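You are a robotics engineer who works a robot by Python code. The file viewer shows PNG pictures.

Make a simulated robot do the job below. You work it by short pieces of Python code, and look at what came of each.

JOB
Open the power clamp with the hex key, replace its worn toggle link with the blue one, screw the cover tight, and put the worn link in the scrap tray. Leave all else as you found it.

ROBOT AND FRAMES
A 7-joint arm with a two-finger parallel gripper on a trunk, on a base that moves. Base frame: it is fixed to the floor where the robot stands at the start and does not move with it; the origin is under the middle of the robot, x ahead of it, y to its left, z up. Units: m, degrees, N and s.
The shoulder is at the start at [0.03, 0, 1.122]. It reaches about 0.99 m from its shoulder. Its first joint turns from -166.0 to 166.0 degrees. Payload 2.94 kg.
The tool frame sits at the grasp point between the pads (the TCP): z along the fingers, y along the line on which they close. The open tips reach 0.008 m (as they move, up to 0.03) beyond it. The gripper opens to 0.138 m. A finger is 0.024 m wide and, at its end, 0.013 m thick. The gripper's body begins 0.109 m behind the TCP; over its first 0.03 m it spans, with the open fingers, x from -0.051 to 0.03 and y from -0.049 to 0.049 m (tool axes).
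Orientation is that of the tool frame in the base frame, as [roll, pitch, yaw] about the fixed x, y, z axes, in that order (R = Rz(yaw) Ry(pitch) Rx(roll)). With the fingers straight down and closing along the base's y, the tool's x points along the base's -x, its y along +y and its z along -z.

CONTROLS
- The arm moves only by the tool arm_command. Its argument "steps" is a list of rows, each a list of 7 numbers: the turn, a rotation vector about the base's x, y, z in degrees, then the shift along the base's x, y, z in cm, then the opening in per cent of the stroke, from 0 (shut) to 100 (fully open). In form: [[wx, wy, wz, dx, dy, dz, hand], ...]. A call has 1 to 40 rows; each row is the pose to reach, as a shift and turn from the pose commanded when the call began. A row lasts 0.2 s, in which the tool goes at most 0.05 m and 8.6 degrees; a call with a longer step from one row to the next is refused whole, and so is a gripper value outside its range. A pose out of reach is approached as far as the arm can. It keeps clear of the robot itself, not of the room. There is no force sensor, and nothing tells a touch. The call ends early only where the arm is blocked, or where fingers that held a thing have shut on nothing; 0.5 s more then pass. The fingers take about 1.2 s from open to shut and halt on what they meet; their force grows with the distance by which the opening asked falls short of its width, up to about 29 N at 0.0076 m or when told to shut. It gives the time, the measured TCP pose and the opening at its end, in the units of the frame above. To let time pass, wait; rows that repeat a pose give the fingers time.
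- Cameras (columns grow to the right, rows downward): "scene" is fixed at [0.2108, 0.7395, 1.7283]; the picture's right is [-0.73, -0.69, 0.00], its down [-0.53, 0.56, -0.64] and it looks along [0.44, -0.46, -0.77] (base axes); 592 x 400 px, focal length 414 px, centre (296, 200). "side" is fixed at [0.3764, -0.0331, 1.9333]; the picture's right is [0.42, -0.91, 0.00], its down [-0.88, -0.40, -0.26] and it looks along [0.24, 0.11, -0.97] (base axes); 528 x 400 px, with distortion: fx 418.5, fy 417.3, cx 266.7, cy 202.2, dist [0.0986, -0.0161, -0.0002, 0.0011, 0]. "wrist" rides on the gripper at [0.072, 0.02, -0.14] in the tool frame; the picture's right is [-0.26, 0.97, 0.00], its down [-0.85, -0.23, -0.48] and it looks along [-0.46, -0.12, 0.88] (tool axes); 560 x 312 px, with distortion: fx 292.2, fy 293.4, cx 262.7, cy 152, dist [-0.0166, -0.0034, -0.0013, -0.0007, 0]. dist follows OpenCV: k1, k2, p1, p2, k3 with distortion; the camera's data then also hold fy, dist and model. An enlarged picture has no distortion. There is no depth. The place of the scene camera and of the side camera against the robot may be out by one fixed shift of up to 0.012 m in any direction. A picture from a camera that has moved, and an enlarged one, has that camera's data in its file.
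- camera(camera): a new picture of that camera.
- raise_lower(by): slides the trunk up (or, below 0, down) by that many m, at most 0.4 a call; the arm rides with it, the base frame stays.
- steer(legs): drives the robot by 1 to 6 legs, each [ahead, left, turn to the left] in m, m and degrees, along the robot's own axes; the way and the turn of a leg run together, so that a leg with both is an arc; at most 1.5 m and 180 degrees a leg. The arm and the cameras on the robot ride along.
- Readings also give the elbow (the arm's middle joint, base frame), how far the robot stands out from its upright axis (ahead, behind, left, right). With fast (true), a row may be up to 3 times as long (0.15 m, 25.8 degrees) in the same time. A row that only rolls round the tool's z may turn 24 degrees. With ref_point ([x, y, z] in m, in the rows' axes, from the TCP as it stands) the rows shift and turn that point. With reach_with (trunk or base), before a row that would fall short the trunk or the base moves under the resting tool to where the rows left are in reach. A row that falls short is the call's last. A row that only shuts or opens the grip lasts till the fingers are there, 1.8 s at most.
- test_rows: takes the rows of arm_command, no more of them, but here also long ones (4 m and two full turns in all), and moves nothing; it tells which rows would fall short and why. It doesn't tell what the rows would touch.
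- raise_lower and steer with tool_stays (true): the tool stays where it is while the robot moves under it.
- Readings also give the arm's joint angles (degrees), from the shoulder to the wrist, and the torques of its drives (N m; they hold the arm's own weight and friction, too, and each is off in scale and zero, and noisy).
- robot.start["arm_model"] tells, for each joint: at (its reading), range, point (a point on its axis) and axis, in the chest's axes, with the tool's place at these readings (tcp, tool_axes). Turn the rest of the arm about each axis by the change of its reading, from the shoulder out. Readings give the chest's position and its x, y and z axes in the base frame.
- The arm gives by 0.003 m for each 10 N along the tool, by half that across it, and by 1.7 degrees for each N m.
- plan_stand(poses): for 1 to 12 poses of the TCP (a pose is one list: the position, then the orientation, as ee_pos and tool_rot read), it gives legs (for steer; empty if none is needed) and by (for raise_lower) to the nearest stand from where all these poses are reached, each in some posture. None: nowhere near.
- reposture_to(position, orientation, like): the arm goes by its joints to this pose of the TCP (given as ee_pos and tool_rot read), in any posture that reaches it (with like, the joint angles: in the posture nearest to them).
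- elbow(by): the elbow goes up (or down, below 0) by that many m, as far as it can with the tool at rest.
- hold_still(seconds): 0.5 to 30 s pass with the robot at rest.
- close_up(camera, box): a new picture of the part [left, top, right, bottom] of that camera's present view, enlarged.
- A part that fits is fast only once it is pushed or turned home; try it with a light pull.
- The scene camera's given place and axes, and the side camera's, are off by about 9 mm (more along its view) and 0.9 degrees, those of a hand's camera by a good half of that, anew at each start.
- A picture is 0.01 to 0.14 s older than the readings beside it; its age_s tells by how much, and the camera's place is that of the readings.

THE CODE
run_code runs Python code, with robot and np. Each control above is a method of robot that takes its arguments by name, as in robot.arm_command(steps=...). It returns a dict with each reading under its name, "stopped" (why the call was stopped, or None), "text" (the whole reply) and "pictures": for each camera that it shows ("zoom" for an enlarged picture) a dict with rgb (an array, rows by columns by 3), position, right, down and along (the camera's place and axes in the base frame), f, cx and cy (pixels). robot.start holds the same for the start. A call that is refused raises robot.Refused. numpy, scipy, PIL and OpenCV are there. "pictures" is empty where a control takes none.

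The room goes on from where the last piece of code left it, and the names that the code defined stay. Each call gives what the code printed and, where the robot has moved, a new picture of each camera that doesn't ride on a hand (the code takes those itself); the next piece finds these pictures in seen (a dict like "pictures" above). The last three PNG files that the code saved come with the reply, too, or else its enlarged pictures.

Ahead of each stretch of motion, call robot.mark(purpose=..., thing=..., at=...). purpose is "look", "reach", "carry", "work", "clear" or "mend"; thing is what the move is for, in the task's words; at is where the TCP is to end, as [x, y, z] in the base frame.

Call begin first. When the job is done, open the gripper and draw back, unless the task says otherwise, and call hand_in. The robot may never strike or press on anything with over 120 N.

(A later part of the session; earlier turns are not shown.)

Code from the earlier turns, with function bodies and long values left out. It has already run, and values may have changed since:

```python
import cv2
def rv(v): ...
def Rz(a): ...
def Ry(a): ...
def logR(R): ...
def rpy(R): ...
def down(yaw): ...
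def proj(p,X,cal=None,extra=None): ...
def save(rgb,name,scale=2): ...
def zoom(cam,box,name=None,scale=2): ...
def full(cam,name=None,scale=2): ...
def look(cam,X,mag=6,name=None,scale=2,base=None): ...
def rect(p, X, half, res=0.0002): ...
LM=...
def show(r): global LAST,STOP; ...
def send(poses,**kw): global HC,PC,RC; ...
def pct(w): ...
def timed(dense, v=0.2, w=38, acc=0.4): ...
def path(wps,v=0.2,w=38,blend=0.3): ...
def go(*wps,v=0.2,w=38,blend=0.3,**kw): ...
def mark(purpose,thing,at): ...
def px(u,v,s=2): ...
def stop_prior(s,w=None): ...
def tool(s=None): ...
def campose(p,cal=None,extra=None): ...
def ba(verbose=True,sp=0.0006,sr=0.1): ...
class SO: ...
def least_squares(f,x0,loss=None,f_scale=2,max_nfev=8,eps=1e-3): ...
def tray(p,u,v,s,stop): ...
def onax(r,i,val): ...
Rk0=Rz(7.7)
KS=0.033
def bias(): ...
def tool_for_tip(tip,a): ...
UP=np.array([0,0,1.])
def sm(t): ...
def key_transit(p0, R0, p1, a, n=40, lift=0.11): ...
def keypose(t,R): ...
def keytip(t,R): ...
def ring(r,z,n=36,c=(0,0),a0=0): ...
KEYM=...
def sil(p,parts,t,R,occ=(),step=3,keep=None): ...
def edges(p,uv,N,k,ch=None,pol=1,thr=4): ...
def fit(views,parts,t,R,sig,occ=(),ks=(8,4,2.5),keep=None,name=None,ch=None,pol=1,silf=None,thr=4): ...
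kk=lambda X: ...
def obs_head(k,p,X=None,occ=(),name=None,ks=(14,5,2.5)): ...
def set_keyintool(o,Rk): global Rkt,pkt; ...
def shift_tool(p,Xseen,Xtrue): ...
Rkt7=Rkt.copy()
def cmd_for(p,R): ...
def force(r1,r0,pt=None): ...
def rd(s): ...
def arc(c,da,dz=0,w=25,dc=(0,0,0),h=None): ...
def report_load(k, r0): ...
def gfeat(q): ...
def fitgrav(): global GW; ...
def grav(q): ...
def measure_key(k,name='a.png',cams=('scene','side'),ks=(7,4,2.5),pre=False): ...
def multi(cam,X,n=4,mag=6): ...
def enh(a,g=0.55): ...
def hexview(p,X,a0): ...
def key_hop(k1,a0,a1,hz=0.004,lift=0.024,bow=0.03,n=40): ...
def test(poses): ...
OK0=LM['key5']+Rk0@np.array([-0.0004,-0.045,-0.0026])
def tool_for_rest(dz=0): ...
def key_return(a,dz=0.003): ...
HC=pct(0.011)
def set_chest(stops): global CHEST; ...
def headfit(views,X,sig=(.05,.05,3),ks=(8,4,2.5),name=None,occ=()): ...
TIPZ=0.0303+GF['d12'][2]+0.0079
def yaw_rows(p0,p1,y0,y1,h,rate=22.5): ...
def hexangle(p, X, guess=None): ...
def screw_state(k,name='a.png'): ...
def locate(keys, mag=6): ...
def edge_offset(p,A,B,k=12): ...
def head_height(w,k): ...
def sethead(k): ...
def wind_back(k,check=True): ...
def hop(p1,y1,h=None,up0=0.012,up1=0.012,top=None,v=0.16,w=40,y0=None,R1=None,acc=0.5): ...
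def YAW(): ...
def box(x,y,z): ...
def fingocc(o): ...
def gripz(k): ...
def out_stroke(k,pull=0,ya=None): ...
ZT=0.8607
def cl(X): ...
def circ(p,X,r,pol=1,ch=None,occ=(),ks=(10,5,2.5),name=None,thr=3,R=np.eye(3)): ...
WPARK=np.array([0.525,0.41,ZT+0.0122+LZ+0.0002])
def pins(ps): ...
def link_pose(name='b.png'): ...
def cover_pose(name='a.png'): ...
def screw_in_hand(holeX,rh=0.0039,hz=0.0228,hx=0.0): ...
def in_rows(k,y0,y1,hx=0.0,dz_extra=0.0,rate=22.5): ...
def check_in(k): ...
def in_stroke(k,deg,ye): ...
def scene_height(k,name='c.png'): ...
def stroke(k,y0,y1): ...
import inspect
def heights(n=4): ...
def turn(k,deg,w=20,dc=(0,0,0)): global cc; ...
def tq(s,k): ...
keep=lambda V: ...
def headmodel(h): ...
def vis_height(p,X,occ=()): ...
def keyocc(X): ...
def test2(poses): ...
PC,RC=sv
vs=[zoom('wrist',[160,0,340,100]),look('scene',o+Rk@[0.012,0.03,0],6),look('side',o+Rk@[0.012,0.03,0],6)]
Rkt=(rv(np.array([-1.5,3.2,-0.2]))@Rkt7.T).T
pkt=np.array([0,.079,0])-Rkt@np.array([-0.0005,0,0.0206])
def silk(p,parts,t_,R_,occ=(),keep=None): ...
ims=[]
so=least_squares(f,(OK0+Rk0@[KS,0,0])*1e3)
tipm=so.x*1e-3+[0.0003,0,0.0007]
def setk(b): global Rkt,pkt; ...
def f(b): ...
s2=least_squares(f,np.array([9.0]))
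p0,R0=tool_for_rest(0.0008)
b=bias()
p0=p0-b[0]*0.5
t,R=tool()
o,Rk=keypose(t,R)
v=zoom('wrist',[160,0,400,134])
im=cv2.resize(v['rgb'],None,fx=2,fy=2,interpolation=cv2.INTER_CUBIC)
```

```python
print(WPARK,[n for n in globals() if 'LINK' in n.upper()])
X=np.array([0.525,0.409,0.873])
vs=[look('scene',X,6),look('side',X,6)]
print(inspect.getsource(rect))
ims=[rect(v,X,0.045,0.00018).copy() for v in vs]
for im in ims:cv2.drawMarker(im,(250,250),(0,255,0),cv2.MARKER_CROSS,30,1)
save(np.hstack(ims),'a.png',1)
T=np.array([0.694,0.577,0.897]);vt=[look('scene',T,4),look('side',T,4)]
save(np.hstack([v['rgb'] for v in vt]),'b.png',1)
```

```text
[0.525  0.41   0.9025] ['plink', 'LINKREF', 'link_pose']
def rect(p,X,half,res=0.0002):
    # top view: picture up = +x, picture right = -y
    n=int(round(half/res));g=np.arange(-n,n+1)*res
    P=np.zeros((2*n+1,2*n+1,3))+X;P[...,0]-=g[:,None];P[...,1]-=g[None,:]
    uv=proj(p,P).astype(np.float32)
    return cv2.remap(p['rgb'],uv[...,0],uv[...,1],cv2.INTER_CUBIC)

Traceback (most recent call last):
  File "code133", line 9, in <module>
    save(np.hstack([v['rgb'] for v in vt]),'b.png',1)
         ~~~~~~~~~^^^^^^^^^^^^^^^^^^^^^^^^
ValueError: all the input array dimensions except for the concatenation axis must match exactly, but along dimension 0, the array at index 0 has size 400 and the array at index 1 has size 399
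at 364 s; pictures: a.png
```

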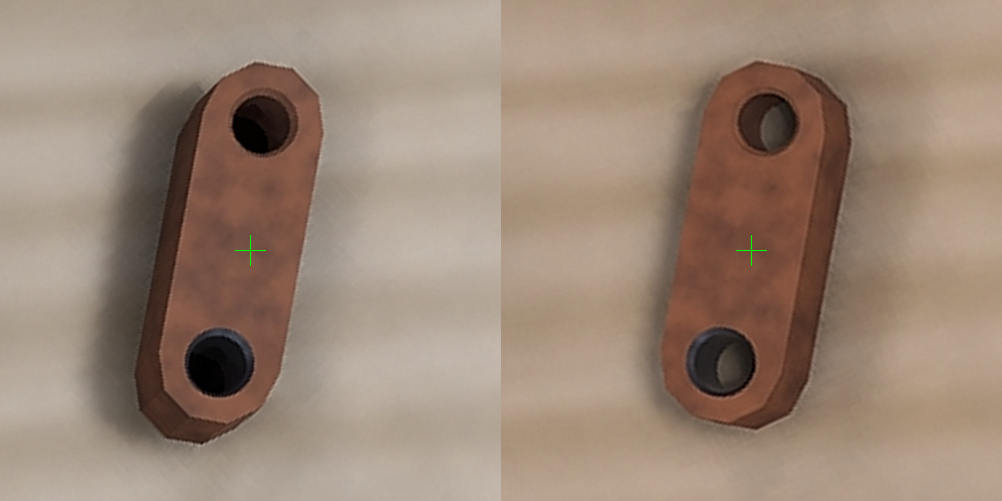

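```python
LW=np.array([0.5264,0.4104,ZT]);TR=np.array([0.688,0.569,ZT+0.003])
def lpose(c,yaw,th,clear=0.0015):
    R=Rz(yaw)@Ry(-th)@down(0);s,co=np.sin(np.radians(th)),np.cos(np.radians(th))
    tip=np.array(c)+Rz(yaw)@[0.007,0,0]+UP*(clear+0.012*s);return tip-R[:,2]*TIPZ,R
H1=pct(0.0100);H2=pct(0.034)
def to_link(th):
    global PC,RC,HC
    pl,Rl=lpose(LW,-10.4,th);sv=(PC.copy(),RC.copy(),HC)
    a=PC-RC[:,2]*0.02;c=[a,PC-RC[:,2]*0.02+[-0.07,0.02,0.16],pl+[-0.03,-0.02,0.19],pl+UP*0.022]
    D=[(PC.copy(),RC.copy(),H1),(a,RC.copy(),H1)];e=logR(Rl@RC.T)
    for t in np.linspace(0,1,61)[1:]:
        D.append(((1-t)**3*c[0]+3*t*(1-t)**2*c[1]+3*t*t*(1-t)*c[2]+t**3*c[3],rv(e*sm(t))@RC,H1+(H2-H1)*min(1,t*1.5)))
    return [(PC.copy(),RC.copy(),H1)]+timed(D,v=0.2,w=40,acc=0.8)
for th in (30,35,40):
    P=to_link(th);pl,Rl=lpose(LW,-10.4,th);pt,Rt=lpose(TR,36,th)
    print(th,len(P),pl,pt,end=' ');test2(P+[(pl,Rl,H2),(pl+UP*0.06,Rl,H2),(pt+UP*0.06,Rt,H2),(pt,Rt,H2)])
P=to_link(35)
for p,R,h in P:print(np.round(p,3),np.round(rpy(R)),np.round(p+R@[0.072,0.02,-0.14],2),round(h))
```

```text
30 26 [0.5192 0.4117 0.893 ] [0.6821 0.5647 0.896 ] would fall short: row 15, 16, 17, 18, 19, 20, 21, 22, 23, 24, 25, 26, 27, 28, 29, 30 (row 15: joint 5, 7 at its end (1 is at the shoulder); short by 0.021 m and 3.0 degrees; no clear posture reaches the last pose from here; it does with the base 0.1 m ahead and 0.0 to the left; it does with the tool turned by [18.0, -24.0, 0.0] degrees about the base axes; with reach_with the robot looks for a place from which the rows are in reach)
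35 26 [0.5171 0.4121 0.8925] [0.6804 0.5635 0.8955] would fall short: row 15, 16, 17, 18, 19, 20, 21, 22, 23, 24, 25, 26, 27, 28, 29, 30 (row 15: joint 5, 7 at its end (1 is at the shoulder); short by 0.024 m and 4.0 degrees; another posture of the arm reaches the last pose; with reach_with the robot looks for a place from which the rows are in reach)
40 26 [0.5152 0.4125 0.8919] [0.6788 0.5623 0.8949] would fall short: row 15, 16, 17, 18, 19, 20, 21, 22, 23, 24, 25, 26, 27, 28, 29, 30 (row 15: joint 5, 7 at its end (1 is at the shoulder); short by 0.027 m and 4.0 degrees; another posture of the arm reaches the last pose; with reach_with the robot looks for a place from which the rows are in reach)
[ 0.738 -0.271  0.893] [-148.   -7.  -86.] [ 0.65 -0.34  1.01] 7
[ 0.736 -0.27   0.897] [-148.   -7.  -86.] [ 0.65 -0.34  1.01] 7
[ 0.728 -0.27   0.91 ] [-148.   -7.  -86.] [ 0.64 -0.33  1.02] 7
[ 0.717 -0.263  0.931] [-148.   -6.  -87.] [ 0.63 -0.33  1.05] 8
[ 0.703 -0.244  0.955] [-147.   -5.  -89.] [ 0.61 -0.31  1.07] 10
[ 0.687 -0.216  0.976] [-147.   -3.  -92.] [ 0.59 -0.28  1.09] 11
[ 0.672 -0.183  0.992] [-147.    0.  -97.] [ 0.57 -0.24  1.1 ] 13
[ 0.657 -0.149  1.005] [-147.    3. -101.] [ 0.55 -0.21  1.11] 14
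[ 0.644 -0.113  1.014] [-147.    6. -106.] [ 0.53 -0.17  1.11] 15
[ 0.631 -0.077  1.022] [-147.    9. -111.] [ 0.51 -0.13  1.12] 16
[ 0.619 -0.04   1.027] [-148.   12. -116.] [ 0.5  -0.08  1.12] 17
[ 0.607 -0.003  1.031] [-149.   15. -121.] [ 0.48 -0.04  1.12] 18
[0.596 0.034 1.034] [-150.   18. -126.] [0.46 0.   1.12] 19
[0.585 0.072 1.035] [-152.   21. -132.] [0.45 0.05 1.12] 20
[0.574 0.11  1.035] [-154.   24. -138.] [0.44 0.09 1.11] 21
[0.564 0.148 1.033] [-157.   26. -144.] [0.42 0.14 1.11] 22
[0.554 0.185 1.03 ] [-159.   29. -150.] [0.41 0.18 1.1 ] 23
[0.545 0.223 1.025] [-162.   31. -157.] [0.4  0.23 1.1 ] 24
[0.536 0.261 1.018] [-166.   32. -163.] [0.4  0.28 1.09] 25
[0.528 0.298 1.008] [-169.   33. -170.] [0.39 0.32 1.08] 25
[0.521 0.334 0.995] [-173.   34. -177.] [0.38 0.36 1.07] 25
[0.516 0.368 0.976] [-176.   35.  177.] [0.38 0.41 1.05] 25
[0.514 0.394 0.954] [-179.   35.  172.] [0.38 0.44 1.03] 25
[0.515 0.407 0.933] [-180.   35.  170.] [0.38 0.45 1.01] 25
[0.516 0.411 0.919] [-180.   35.  170.] [0.38 0.46 0.99] 25
[0.517 0.412 0.915] [180.  35. 170.] [0.38 0.46 0.99] 25
at 364 s; pictures: scene, side
```

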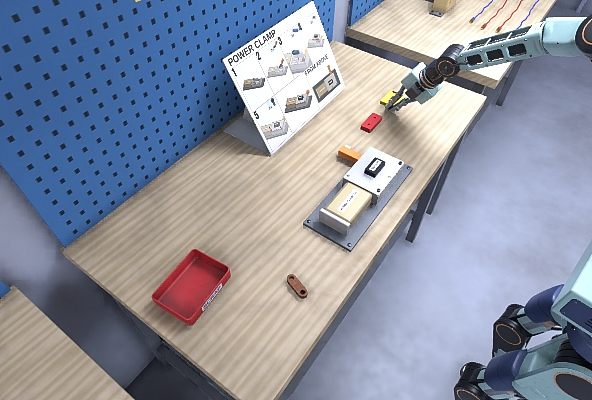

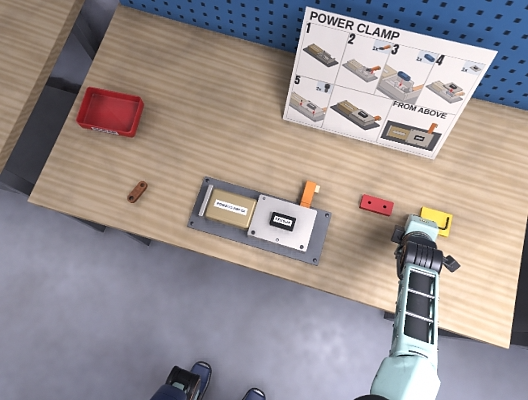

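```python
TH=38;pl,Rl=lpose(LW,-10.4,TH);pt,Rt=lpose(TR,36,TH)
p1=PC-RC[:,2]*0.03;p2=PC-RC[:,2]*0.155+[0,0.03,0]
mark('clear','hex key',p2)
R_=RC.copy();HC0=HC;HC=H1;P=[(PC.copy(),R_,H1)]+path([(p1,R_,H1),(p2,R_,H2)],v=0.14);HC=HC0
send(P)
mark('reach','worn link',pl)
p3=pl+[-0.02,0,0.135]
r=robot.reposture_to(position=[float(x) for x in p3],orientation=[float(x) for x in rpy(Rl)],like=[-15,45,45,80,-40,35,50])
PC,RC=p3.copy(),Rl.copy();show(r)
tool();full('wrist','a.png')
test2([(pl,Rl,H2),(pl+UP*0.06,Rl,H2),(pt+UP*0.06,Rt,H2),(pt,Rt,H2)])
v=look('wrist',LW+UP*0.012,3);im=rect(v,LW+UP*0.0123,0.045,0.00018).copy();cv2.drawMarker(im,(250,250),(0,255,0),cv2.MARKER_CROSS,30,1);save(im,'b.png',1)
vs=[look(c,OK0+Rk0@[0.012,0.04,0],6) for c in ('scene','side')]
o,Rk=fit(vs,KEYM,OK0,Rk0,[2,2,.05,.05,.05,2],name='c.png',ks=(12,6,3));print(bias())
```

```text
#129 t=366.1 pos [ 0.656  -0.2307  1.0238] err mm [1.4 0.7 0.5] deg [-0.04  0.3   0.27] open 0.0324 
   q [52.8, 46.2, 40.5, 96.2, 128.8, -19.9, 99.0] tau [0.13, -21.07, 5.98, -6.93, -0.09, 0.87, 0.13] chest [0.0024, 0.0001, 1.2171] 
#130 t=370.6 pos [0.496  0.4121 1.0273] err mm [ 0.1 -0.2  0.1] deg [0.02 0.1  0.2 ] open 0.0324 
   q [-61.2, 41.6, -7.6, 93.8, -49.9, 39.6, 104.5] tau [-0.1, -23.17, -3.32, -6.75, -0.66, 0.11, 0.21] chest [0.0024, 0.0001, 1.2173] 
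every row is in reach
  fit d [ 0.28 -1.22  0.99 -0.   -0.    0.47] n [70, 99] med res 0.12
(array([-0.    ,  0.0003, -0.0003]), array([0.0184, 0.1234, 0.2113]))
at 371 s; pictures: scene, side, a.png, b.png, c.png
```

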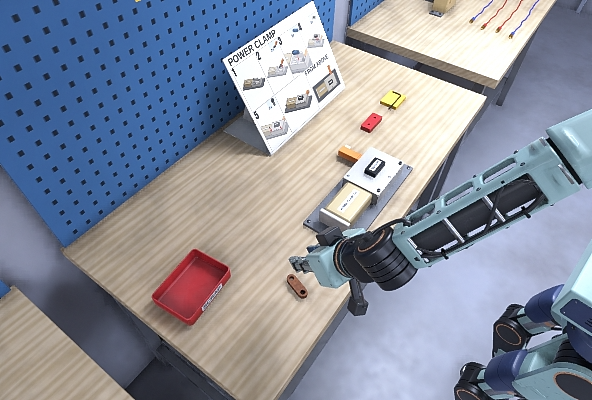

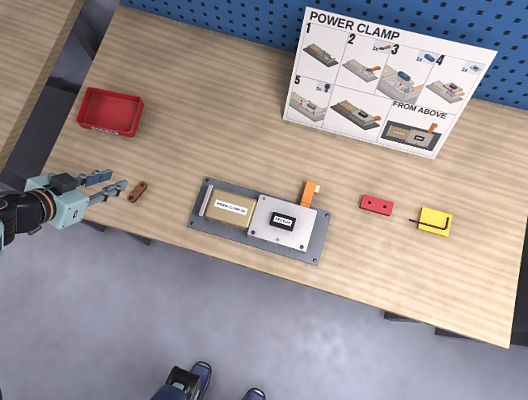

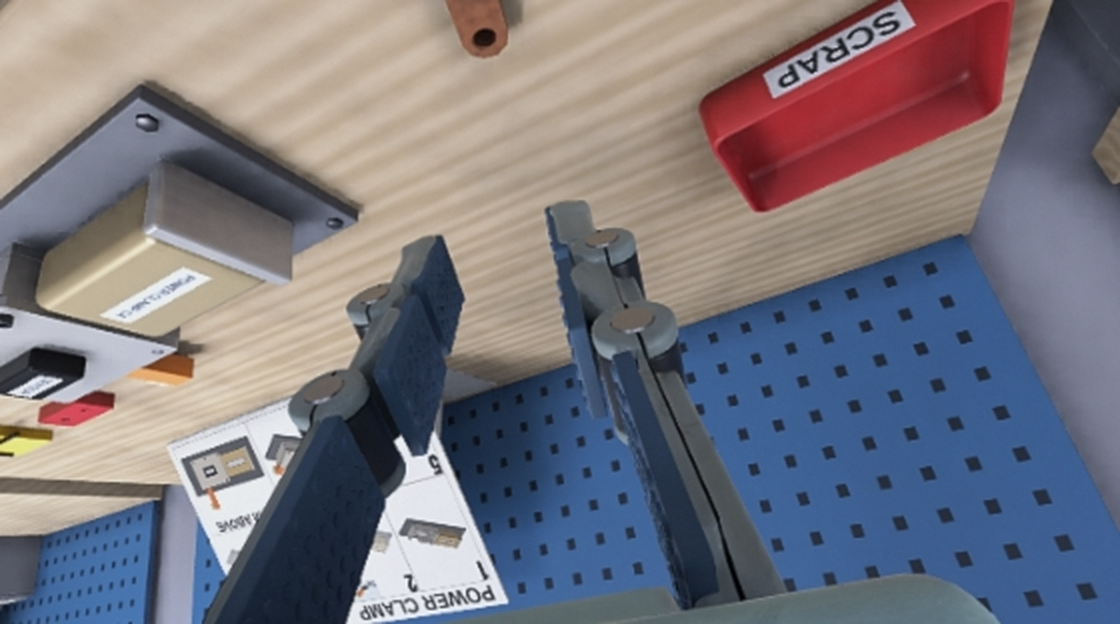

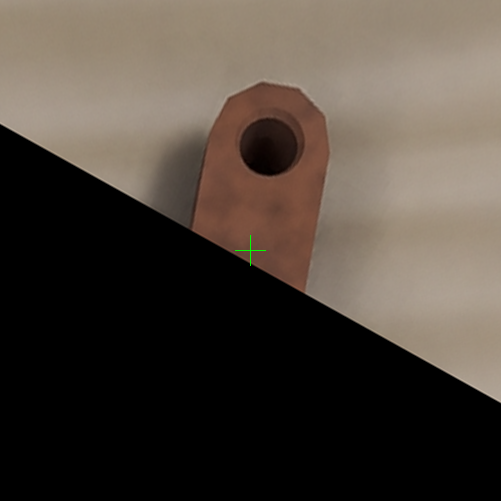

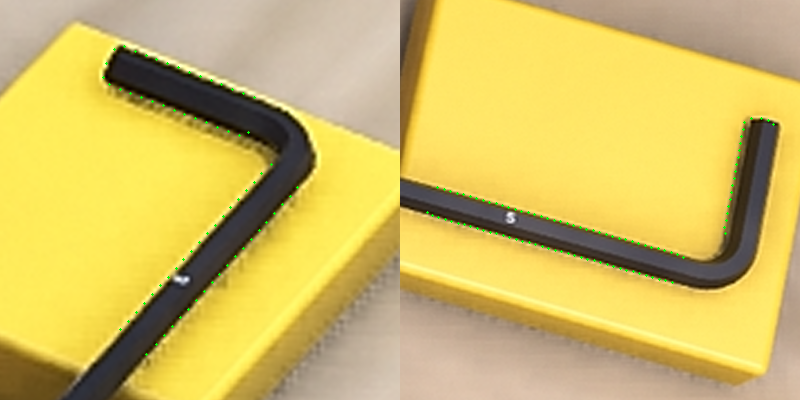

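```python
mark('reach','worn link',pl)
P=path([(pl+UP*0.025,Rl,H2),(pl+UP*0.0005,Rl,H2)],v=0.11)
P=P[:-1]+[(pl+UP*0.004,Rl,H2),P[-1]] if P[-2][0][2]-pl[2]>0.008 else P
send(P+[(P[-1][0],Rl,0)])
print(bias());zoom('wrist',[160,40,400,174],'a.png');look('side',LW,6,'b.png',1)
```

```text
#131 t=373.5 pos [0.5158 0.4124 0.8931] err mm [-0.1  0.1  0.4] deg [0.1  0.08 0.16] open 0.0219 
   q [-63.3, 58.9, -13.5, 88.3, -54.2, 29.1, 115.4] tau [-0.14, -24.64, -4.71, -5.74, -0.39, 0.34, 0.14] chest [0.0024, 0.0001, 1.2173] 
(array([0.0004, 0.0002, 0.0002]), array([0.0839, 0.0859, 0.1203]))
at 374 s; pictures: scene, side, a.png, b.png
```

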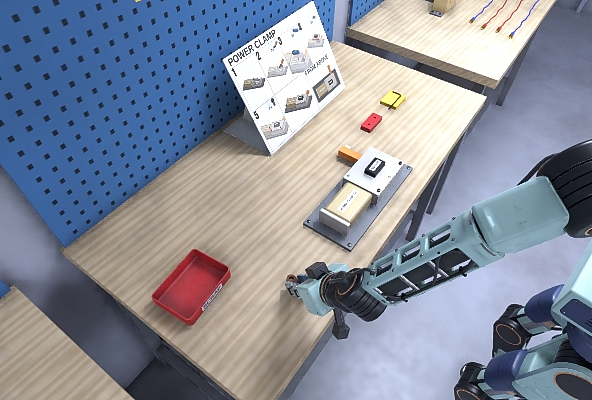

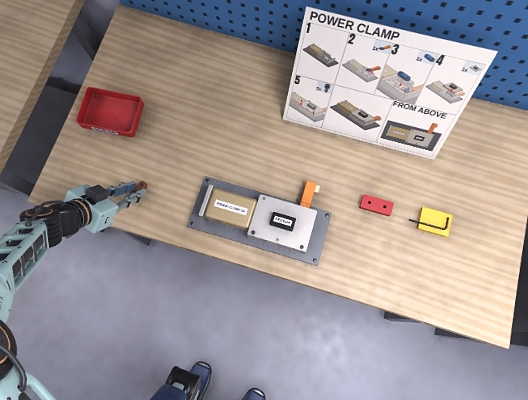

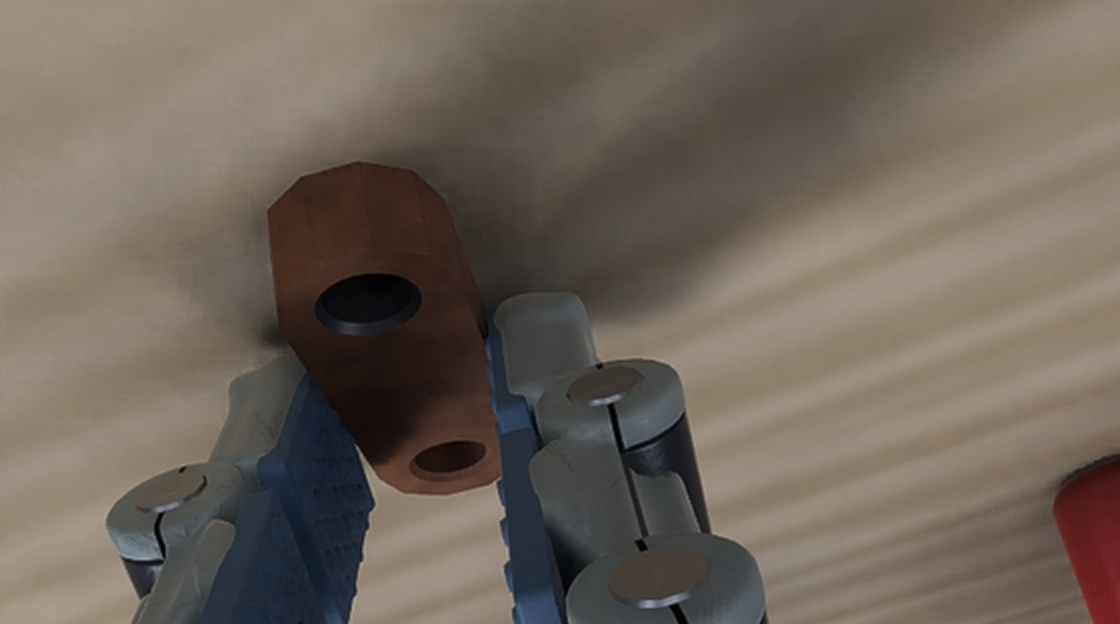

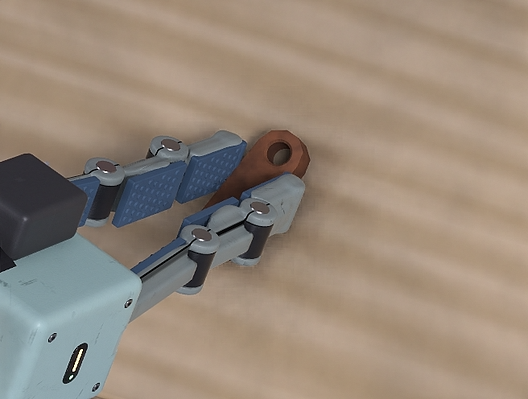

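```python
TR=np.array([0.695,0.570,ZT+0.0035]);pt,Rt=lpose(TR,29,TH);pt=pt+UP*0.0005
a=PC+UP*0.015;b=pt+UP*0.025;c=[a,a+UP*0.075,b+UP*0.07,b]
D=[(PC.copy(),RC.copy(),0),(a,RC.copy(),0)]
for t in np.linspace(0,1,41)[1:]:
    D.append(((1-t)**3*c[0]+3*t*(1-t)**2*c[1]+3*t*t*(1-t)*c[2]+t**3*c[3],Rz(39.4*sm(t))@RC,0))
D.append((pt,Rt,0));P=timed(D,v=0.13,w=35,acc=0.8)
print(np.round([p for p,R,h in P],3))
if test(P):
    mark('carry','worn link',pt);send(P);print(bias());report_load('sL',None)
    zoom('wrist',[120,0,440,178],'a.png');look('scene',TR,5,'b.png',1);look('side',TR,5,'c.png',1)
```

```text
[[0.516 0.412 0.896]
 [0.516 0.412 0.905]
 [0.518 0.414 0.92 ]
 [0.526 0.422 0.937]
 [0.541 0.435 0.95 ]
 [0.558 0.45  0.959]
 [0.576 0.466 0.965]
 [0.594 0.482 0.968]
 [0.612 0.498 0.969]
 [0.63  0.514 0.968]
 [0.647 0.53  0.964]
 [0.665 0.546 0.956]
 [0.679 0.559 0.942]
 [0.686 0.565 0.923]
 [0.686 0.565 0.908]
 [0.686 0.565 0.899]
 [0.686 0.565 0.896]]
every row is in reach
#132 t=377.3 pos [0.6864 0.5651 0.8963] err mm [0.7 0.3 0.1] deg [-0.02 -0.13 -0.46] open 0.0219 
   q [-39.3, 88.9, 23.2, 21.7, -44.8, 36.5, 32.1] tau [-0.54, -30.49, 0.61, -7.84, -0.22, -1.08, 0.19] chest [0.0007, -0.0001, 1.2185] 
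(array([0.0012, 0.0004, 0.0003]), array([ 0.0744, -0.0952, -0.3648]))
dtau [-0.74 -0.19 -0.96  0.66  0.16 -0.1   0.05] F [ 0.9 -0.1  0.3] M [ 0.03  0.08 -0.44]
at 377 s; pictures: scene, side, a.png, b.png, c.png
```

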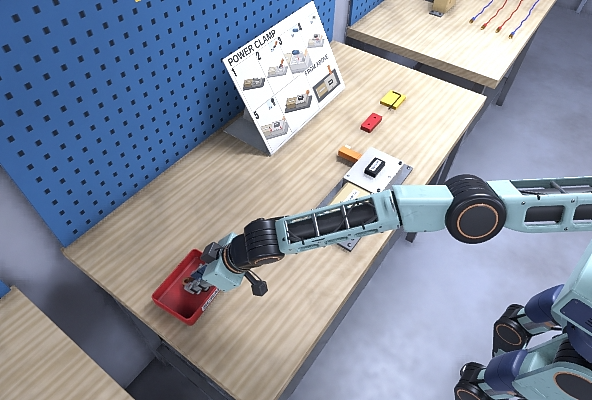

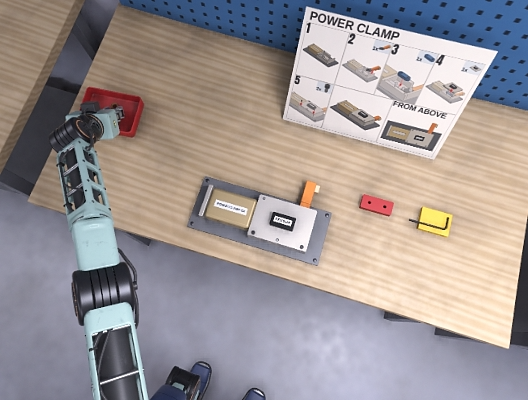

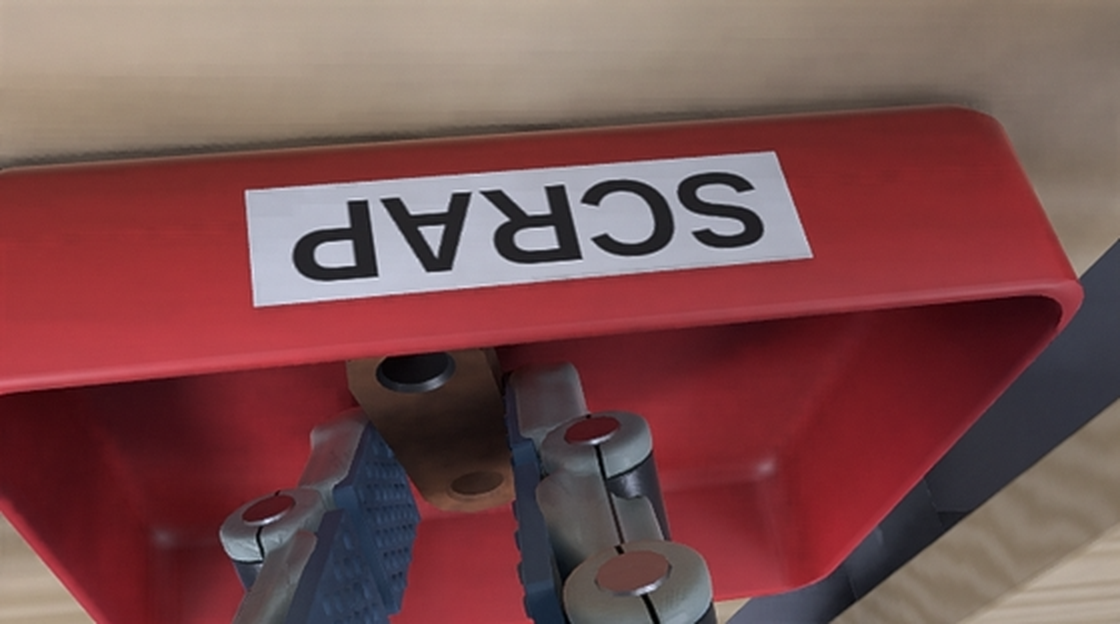

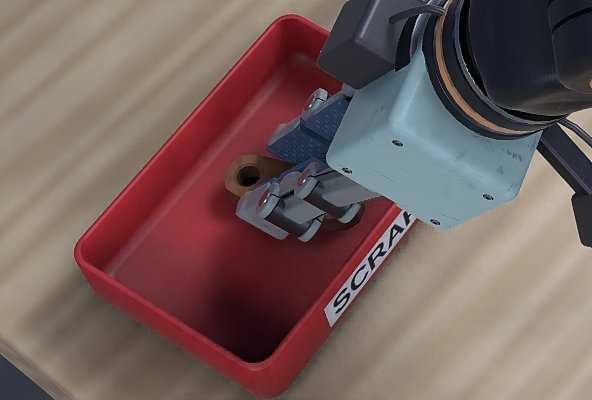

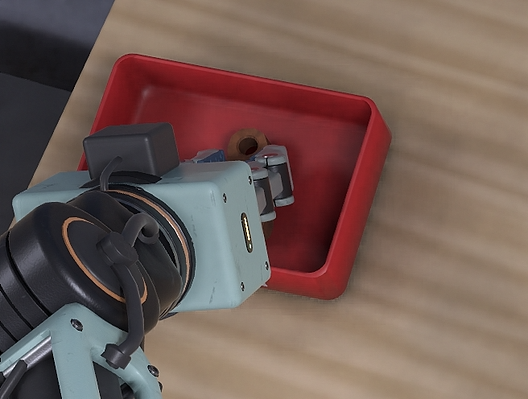

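```python
pe=np.array([0.42,0.33,1.10]);Re=Rz(29)@Ry(-10)@down(0)
mark('clear','worn link',pe)
R_=RC.copy();HC0=HC;HC=H2;P=[(PC.copy(),R_,H2)]+path([(PC+UP*0.09+[-0.012,-0.007,0],R_,H2),(pe,Re,100)],v=0.18);HC=HC0
send(P)
def pair(X,mag):
    return np.hstack([cv2.resize(look(c,X,mag)['rgb'],(560,400)) for c in ('scene','side')])
save(pair(TR+UP*0.01,5),'a.png',1);save(pair([0.60,0.05,0.90],3.2),'b.png',1.3);save(pair([0.76,-0.26,0.87],4),'c.png',1)
for k in ('sL','sR'):print(k,hexangle(multi('side',LM[k],4),LM[k]))
```

```text
#133 t=381.2 pos [0.4215 0.33   1.1   ] err mm [1.5 0.  0. ] deg [ 0.13 -0.04 -0.18] open 0.1377 
   q [-10.2, 25.0, 39.0, 104.8, -24.9, 47.8, 32.0] tau [0.23, -16.02, 2.62, -7.81, 0.02, -0.21, 0.09] chest [0.0014, 0.0001, 1.2177] 
sL (np.float32(2.7739716), np.float32(0.5197085))
sR (np.float32(55.72724), np.float32(0.37216666))
at 381 s; pictures: scene, side, a.png, b.png, c.png
```

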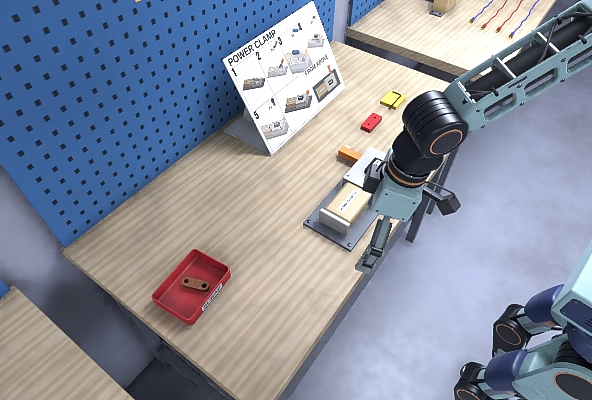

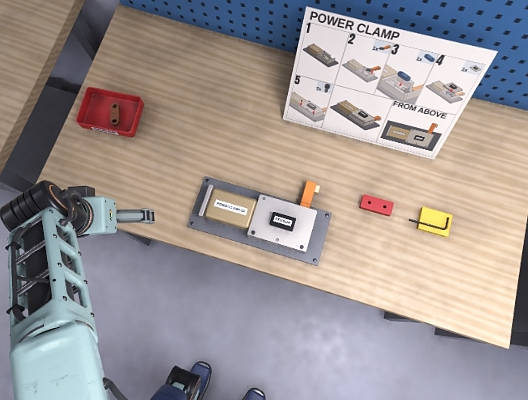

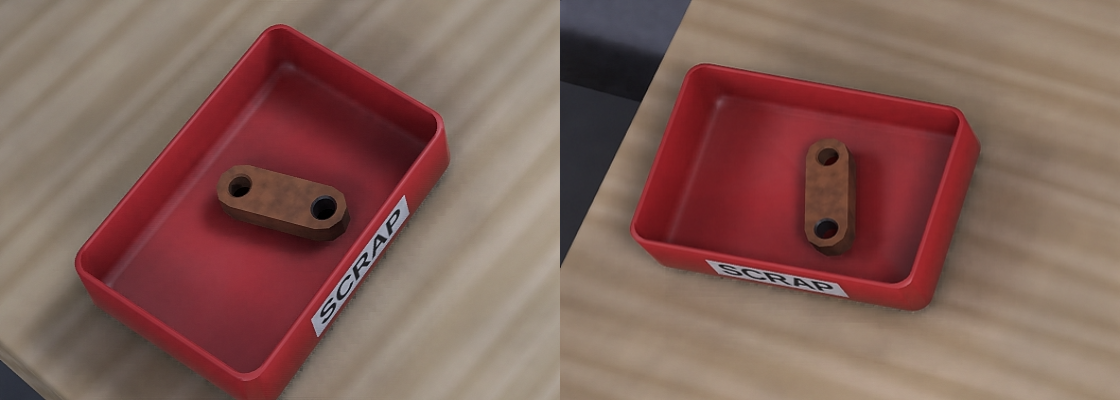

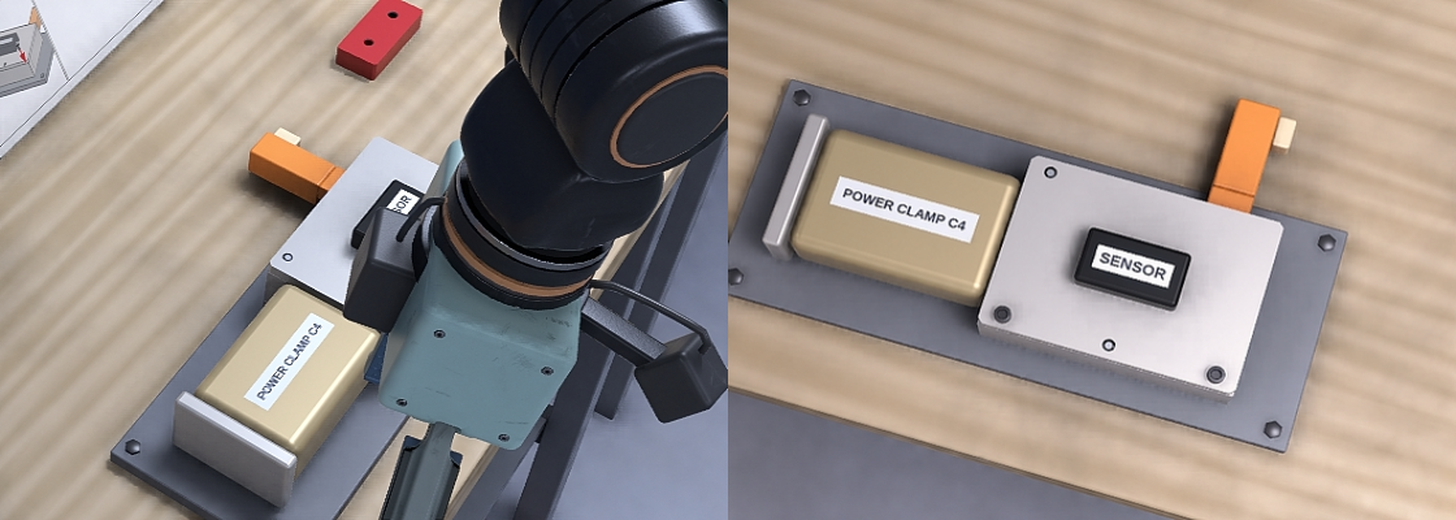

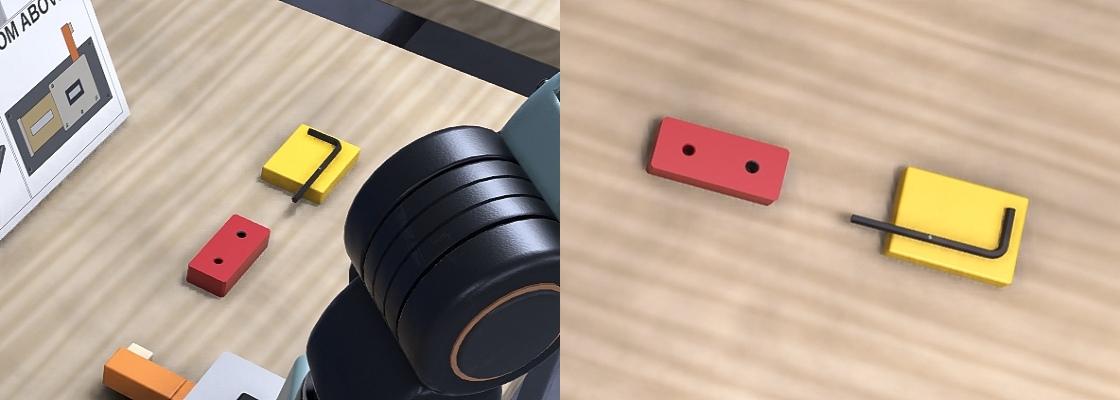

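```python
for c,n in (('side','a.png'),('scene','b.png')):
    a0=robot.start['pictures'][c]['rgb'];a1=full(c)['rgb']
    d=np.clip(np.abs(a0.astype(int)-a1.astype(int))*3,0,255).astype(np.uint8)
    save(np.hstack([a0,a1,d]),n,1)
```

```text
at 381 s; pictures: a.png, b.png
```

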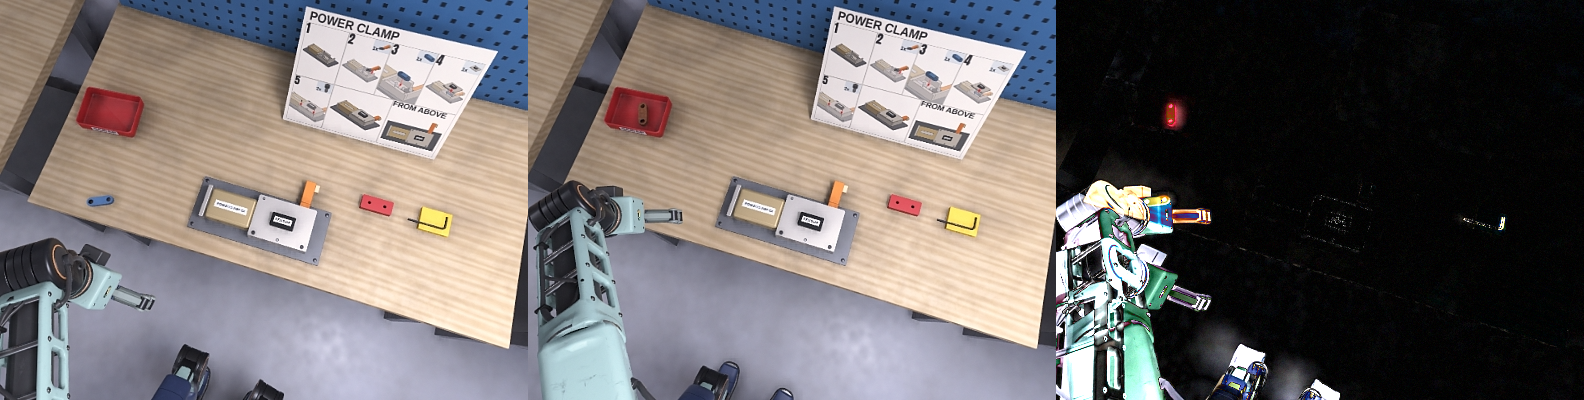

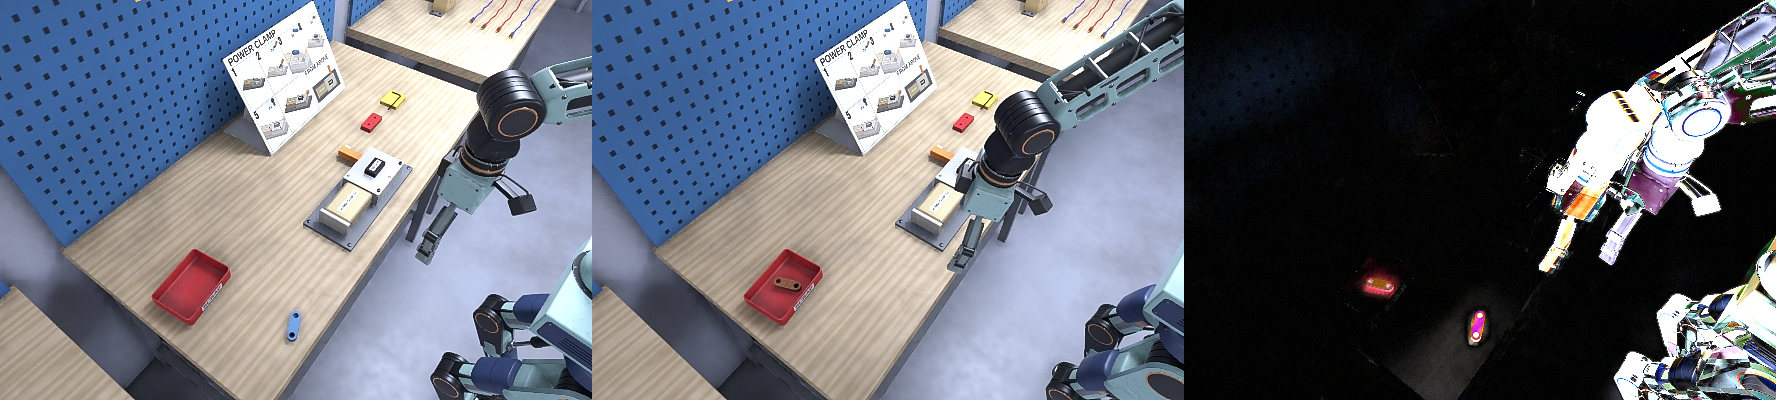

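Request:
hand_in()

```text
Handed in.
```

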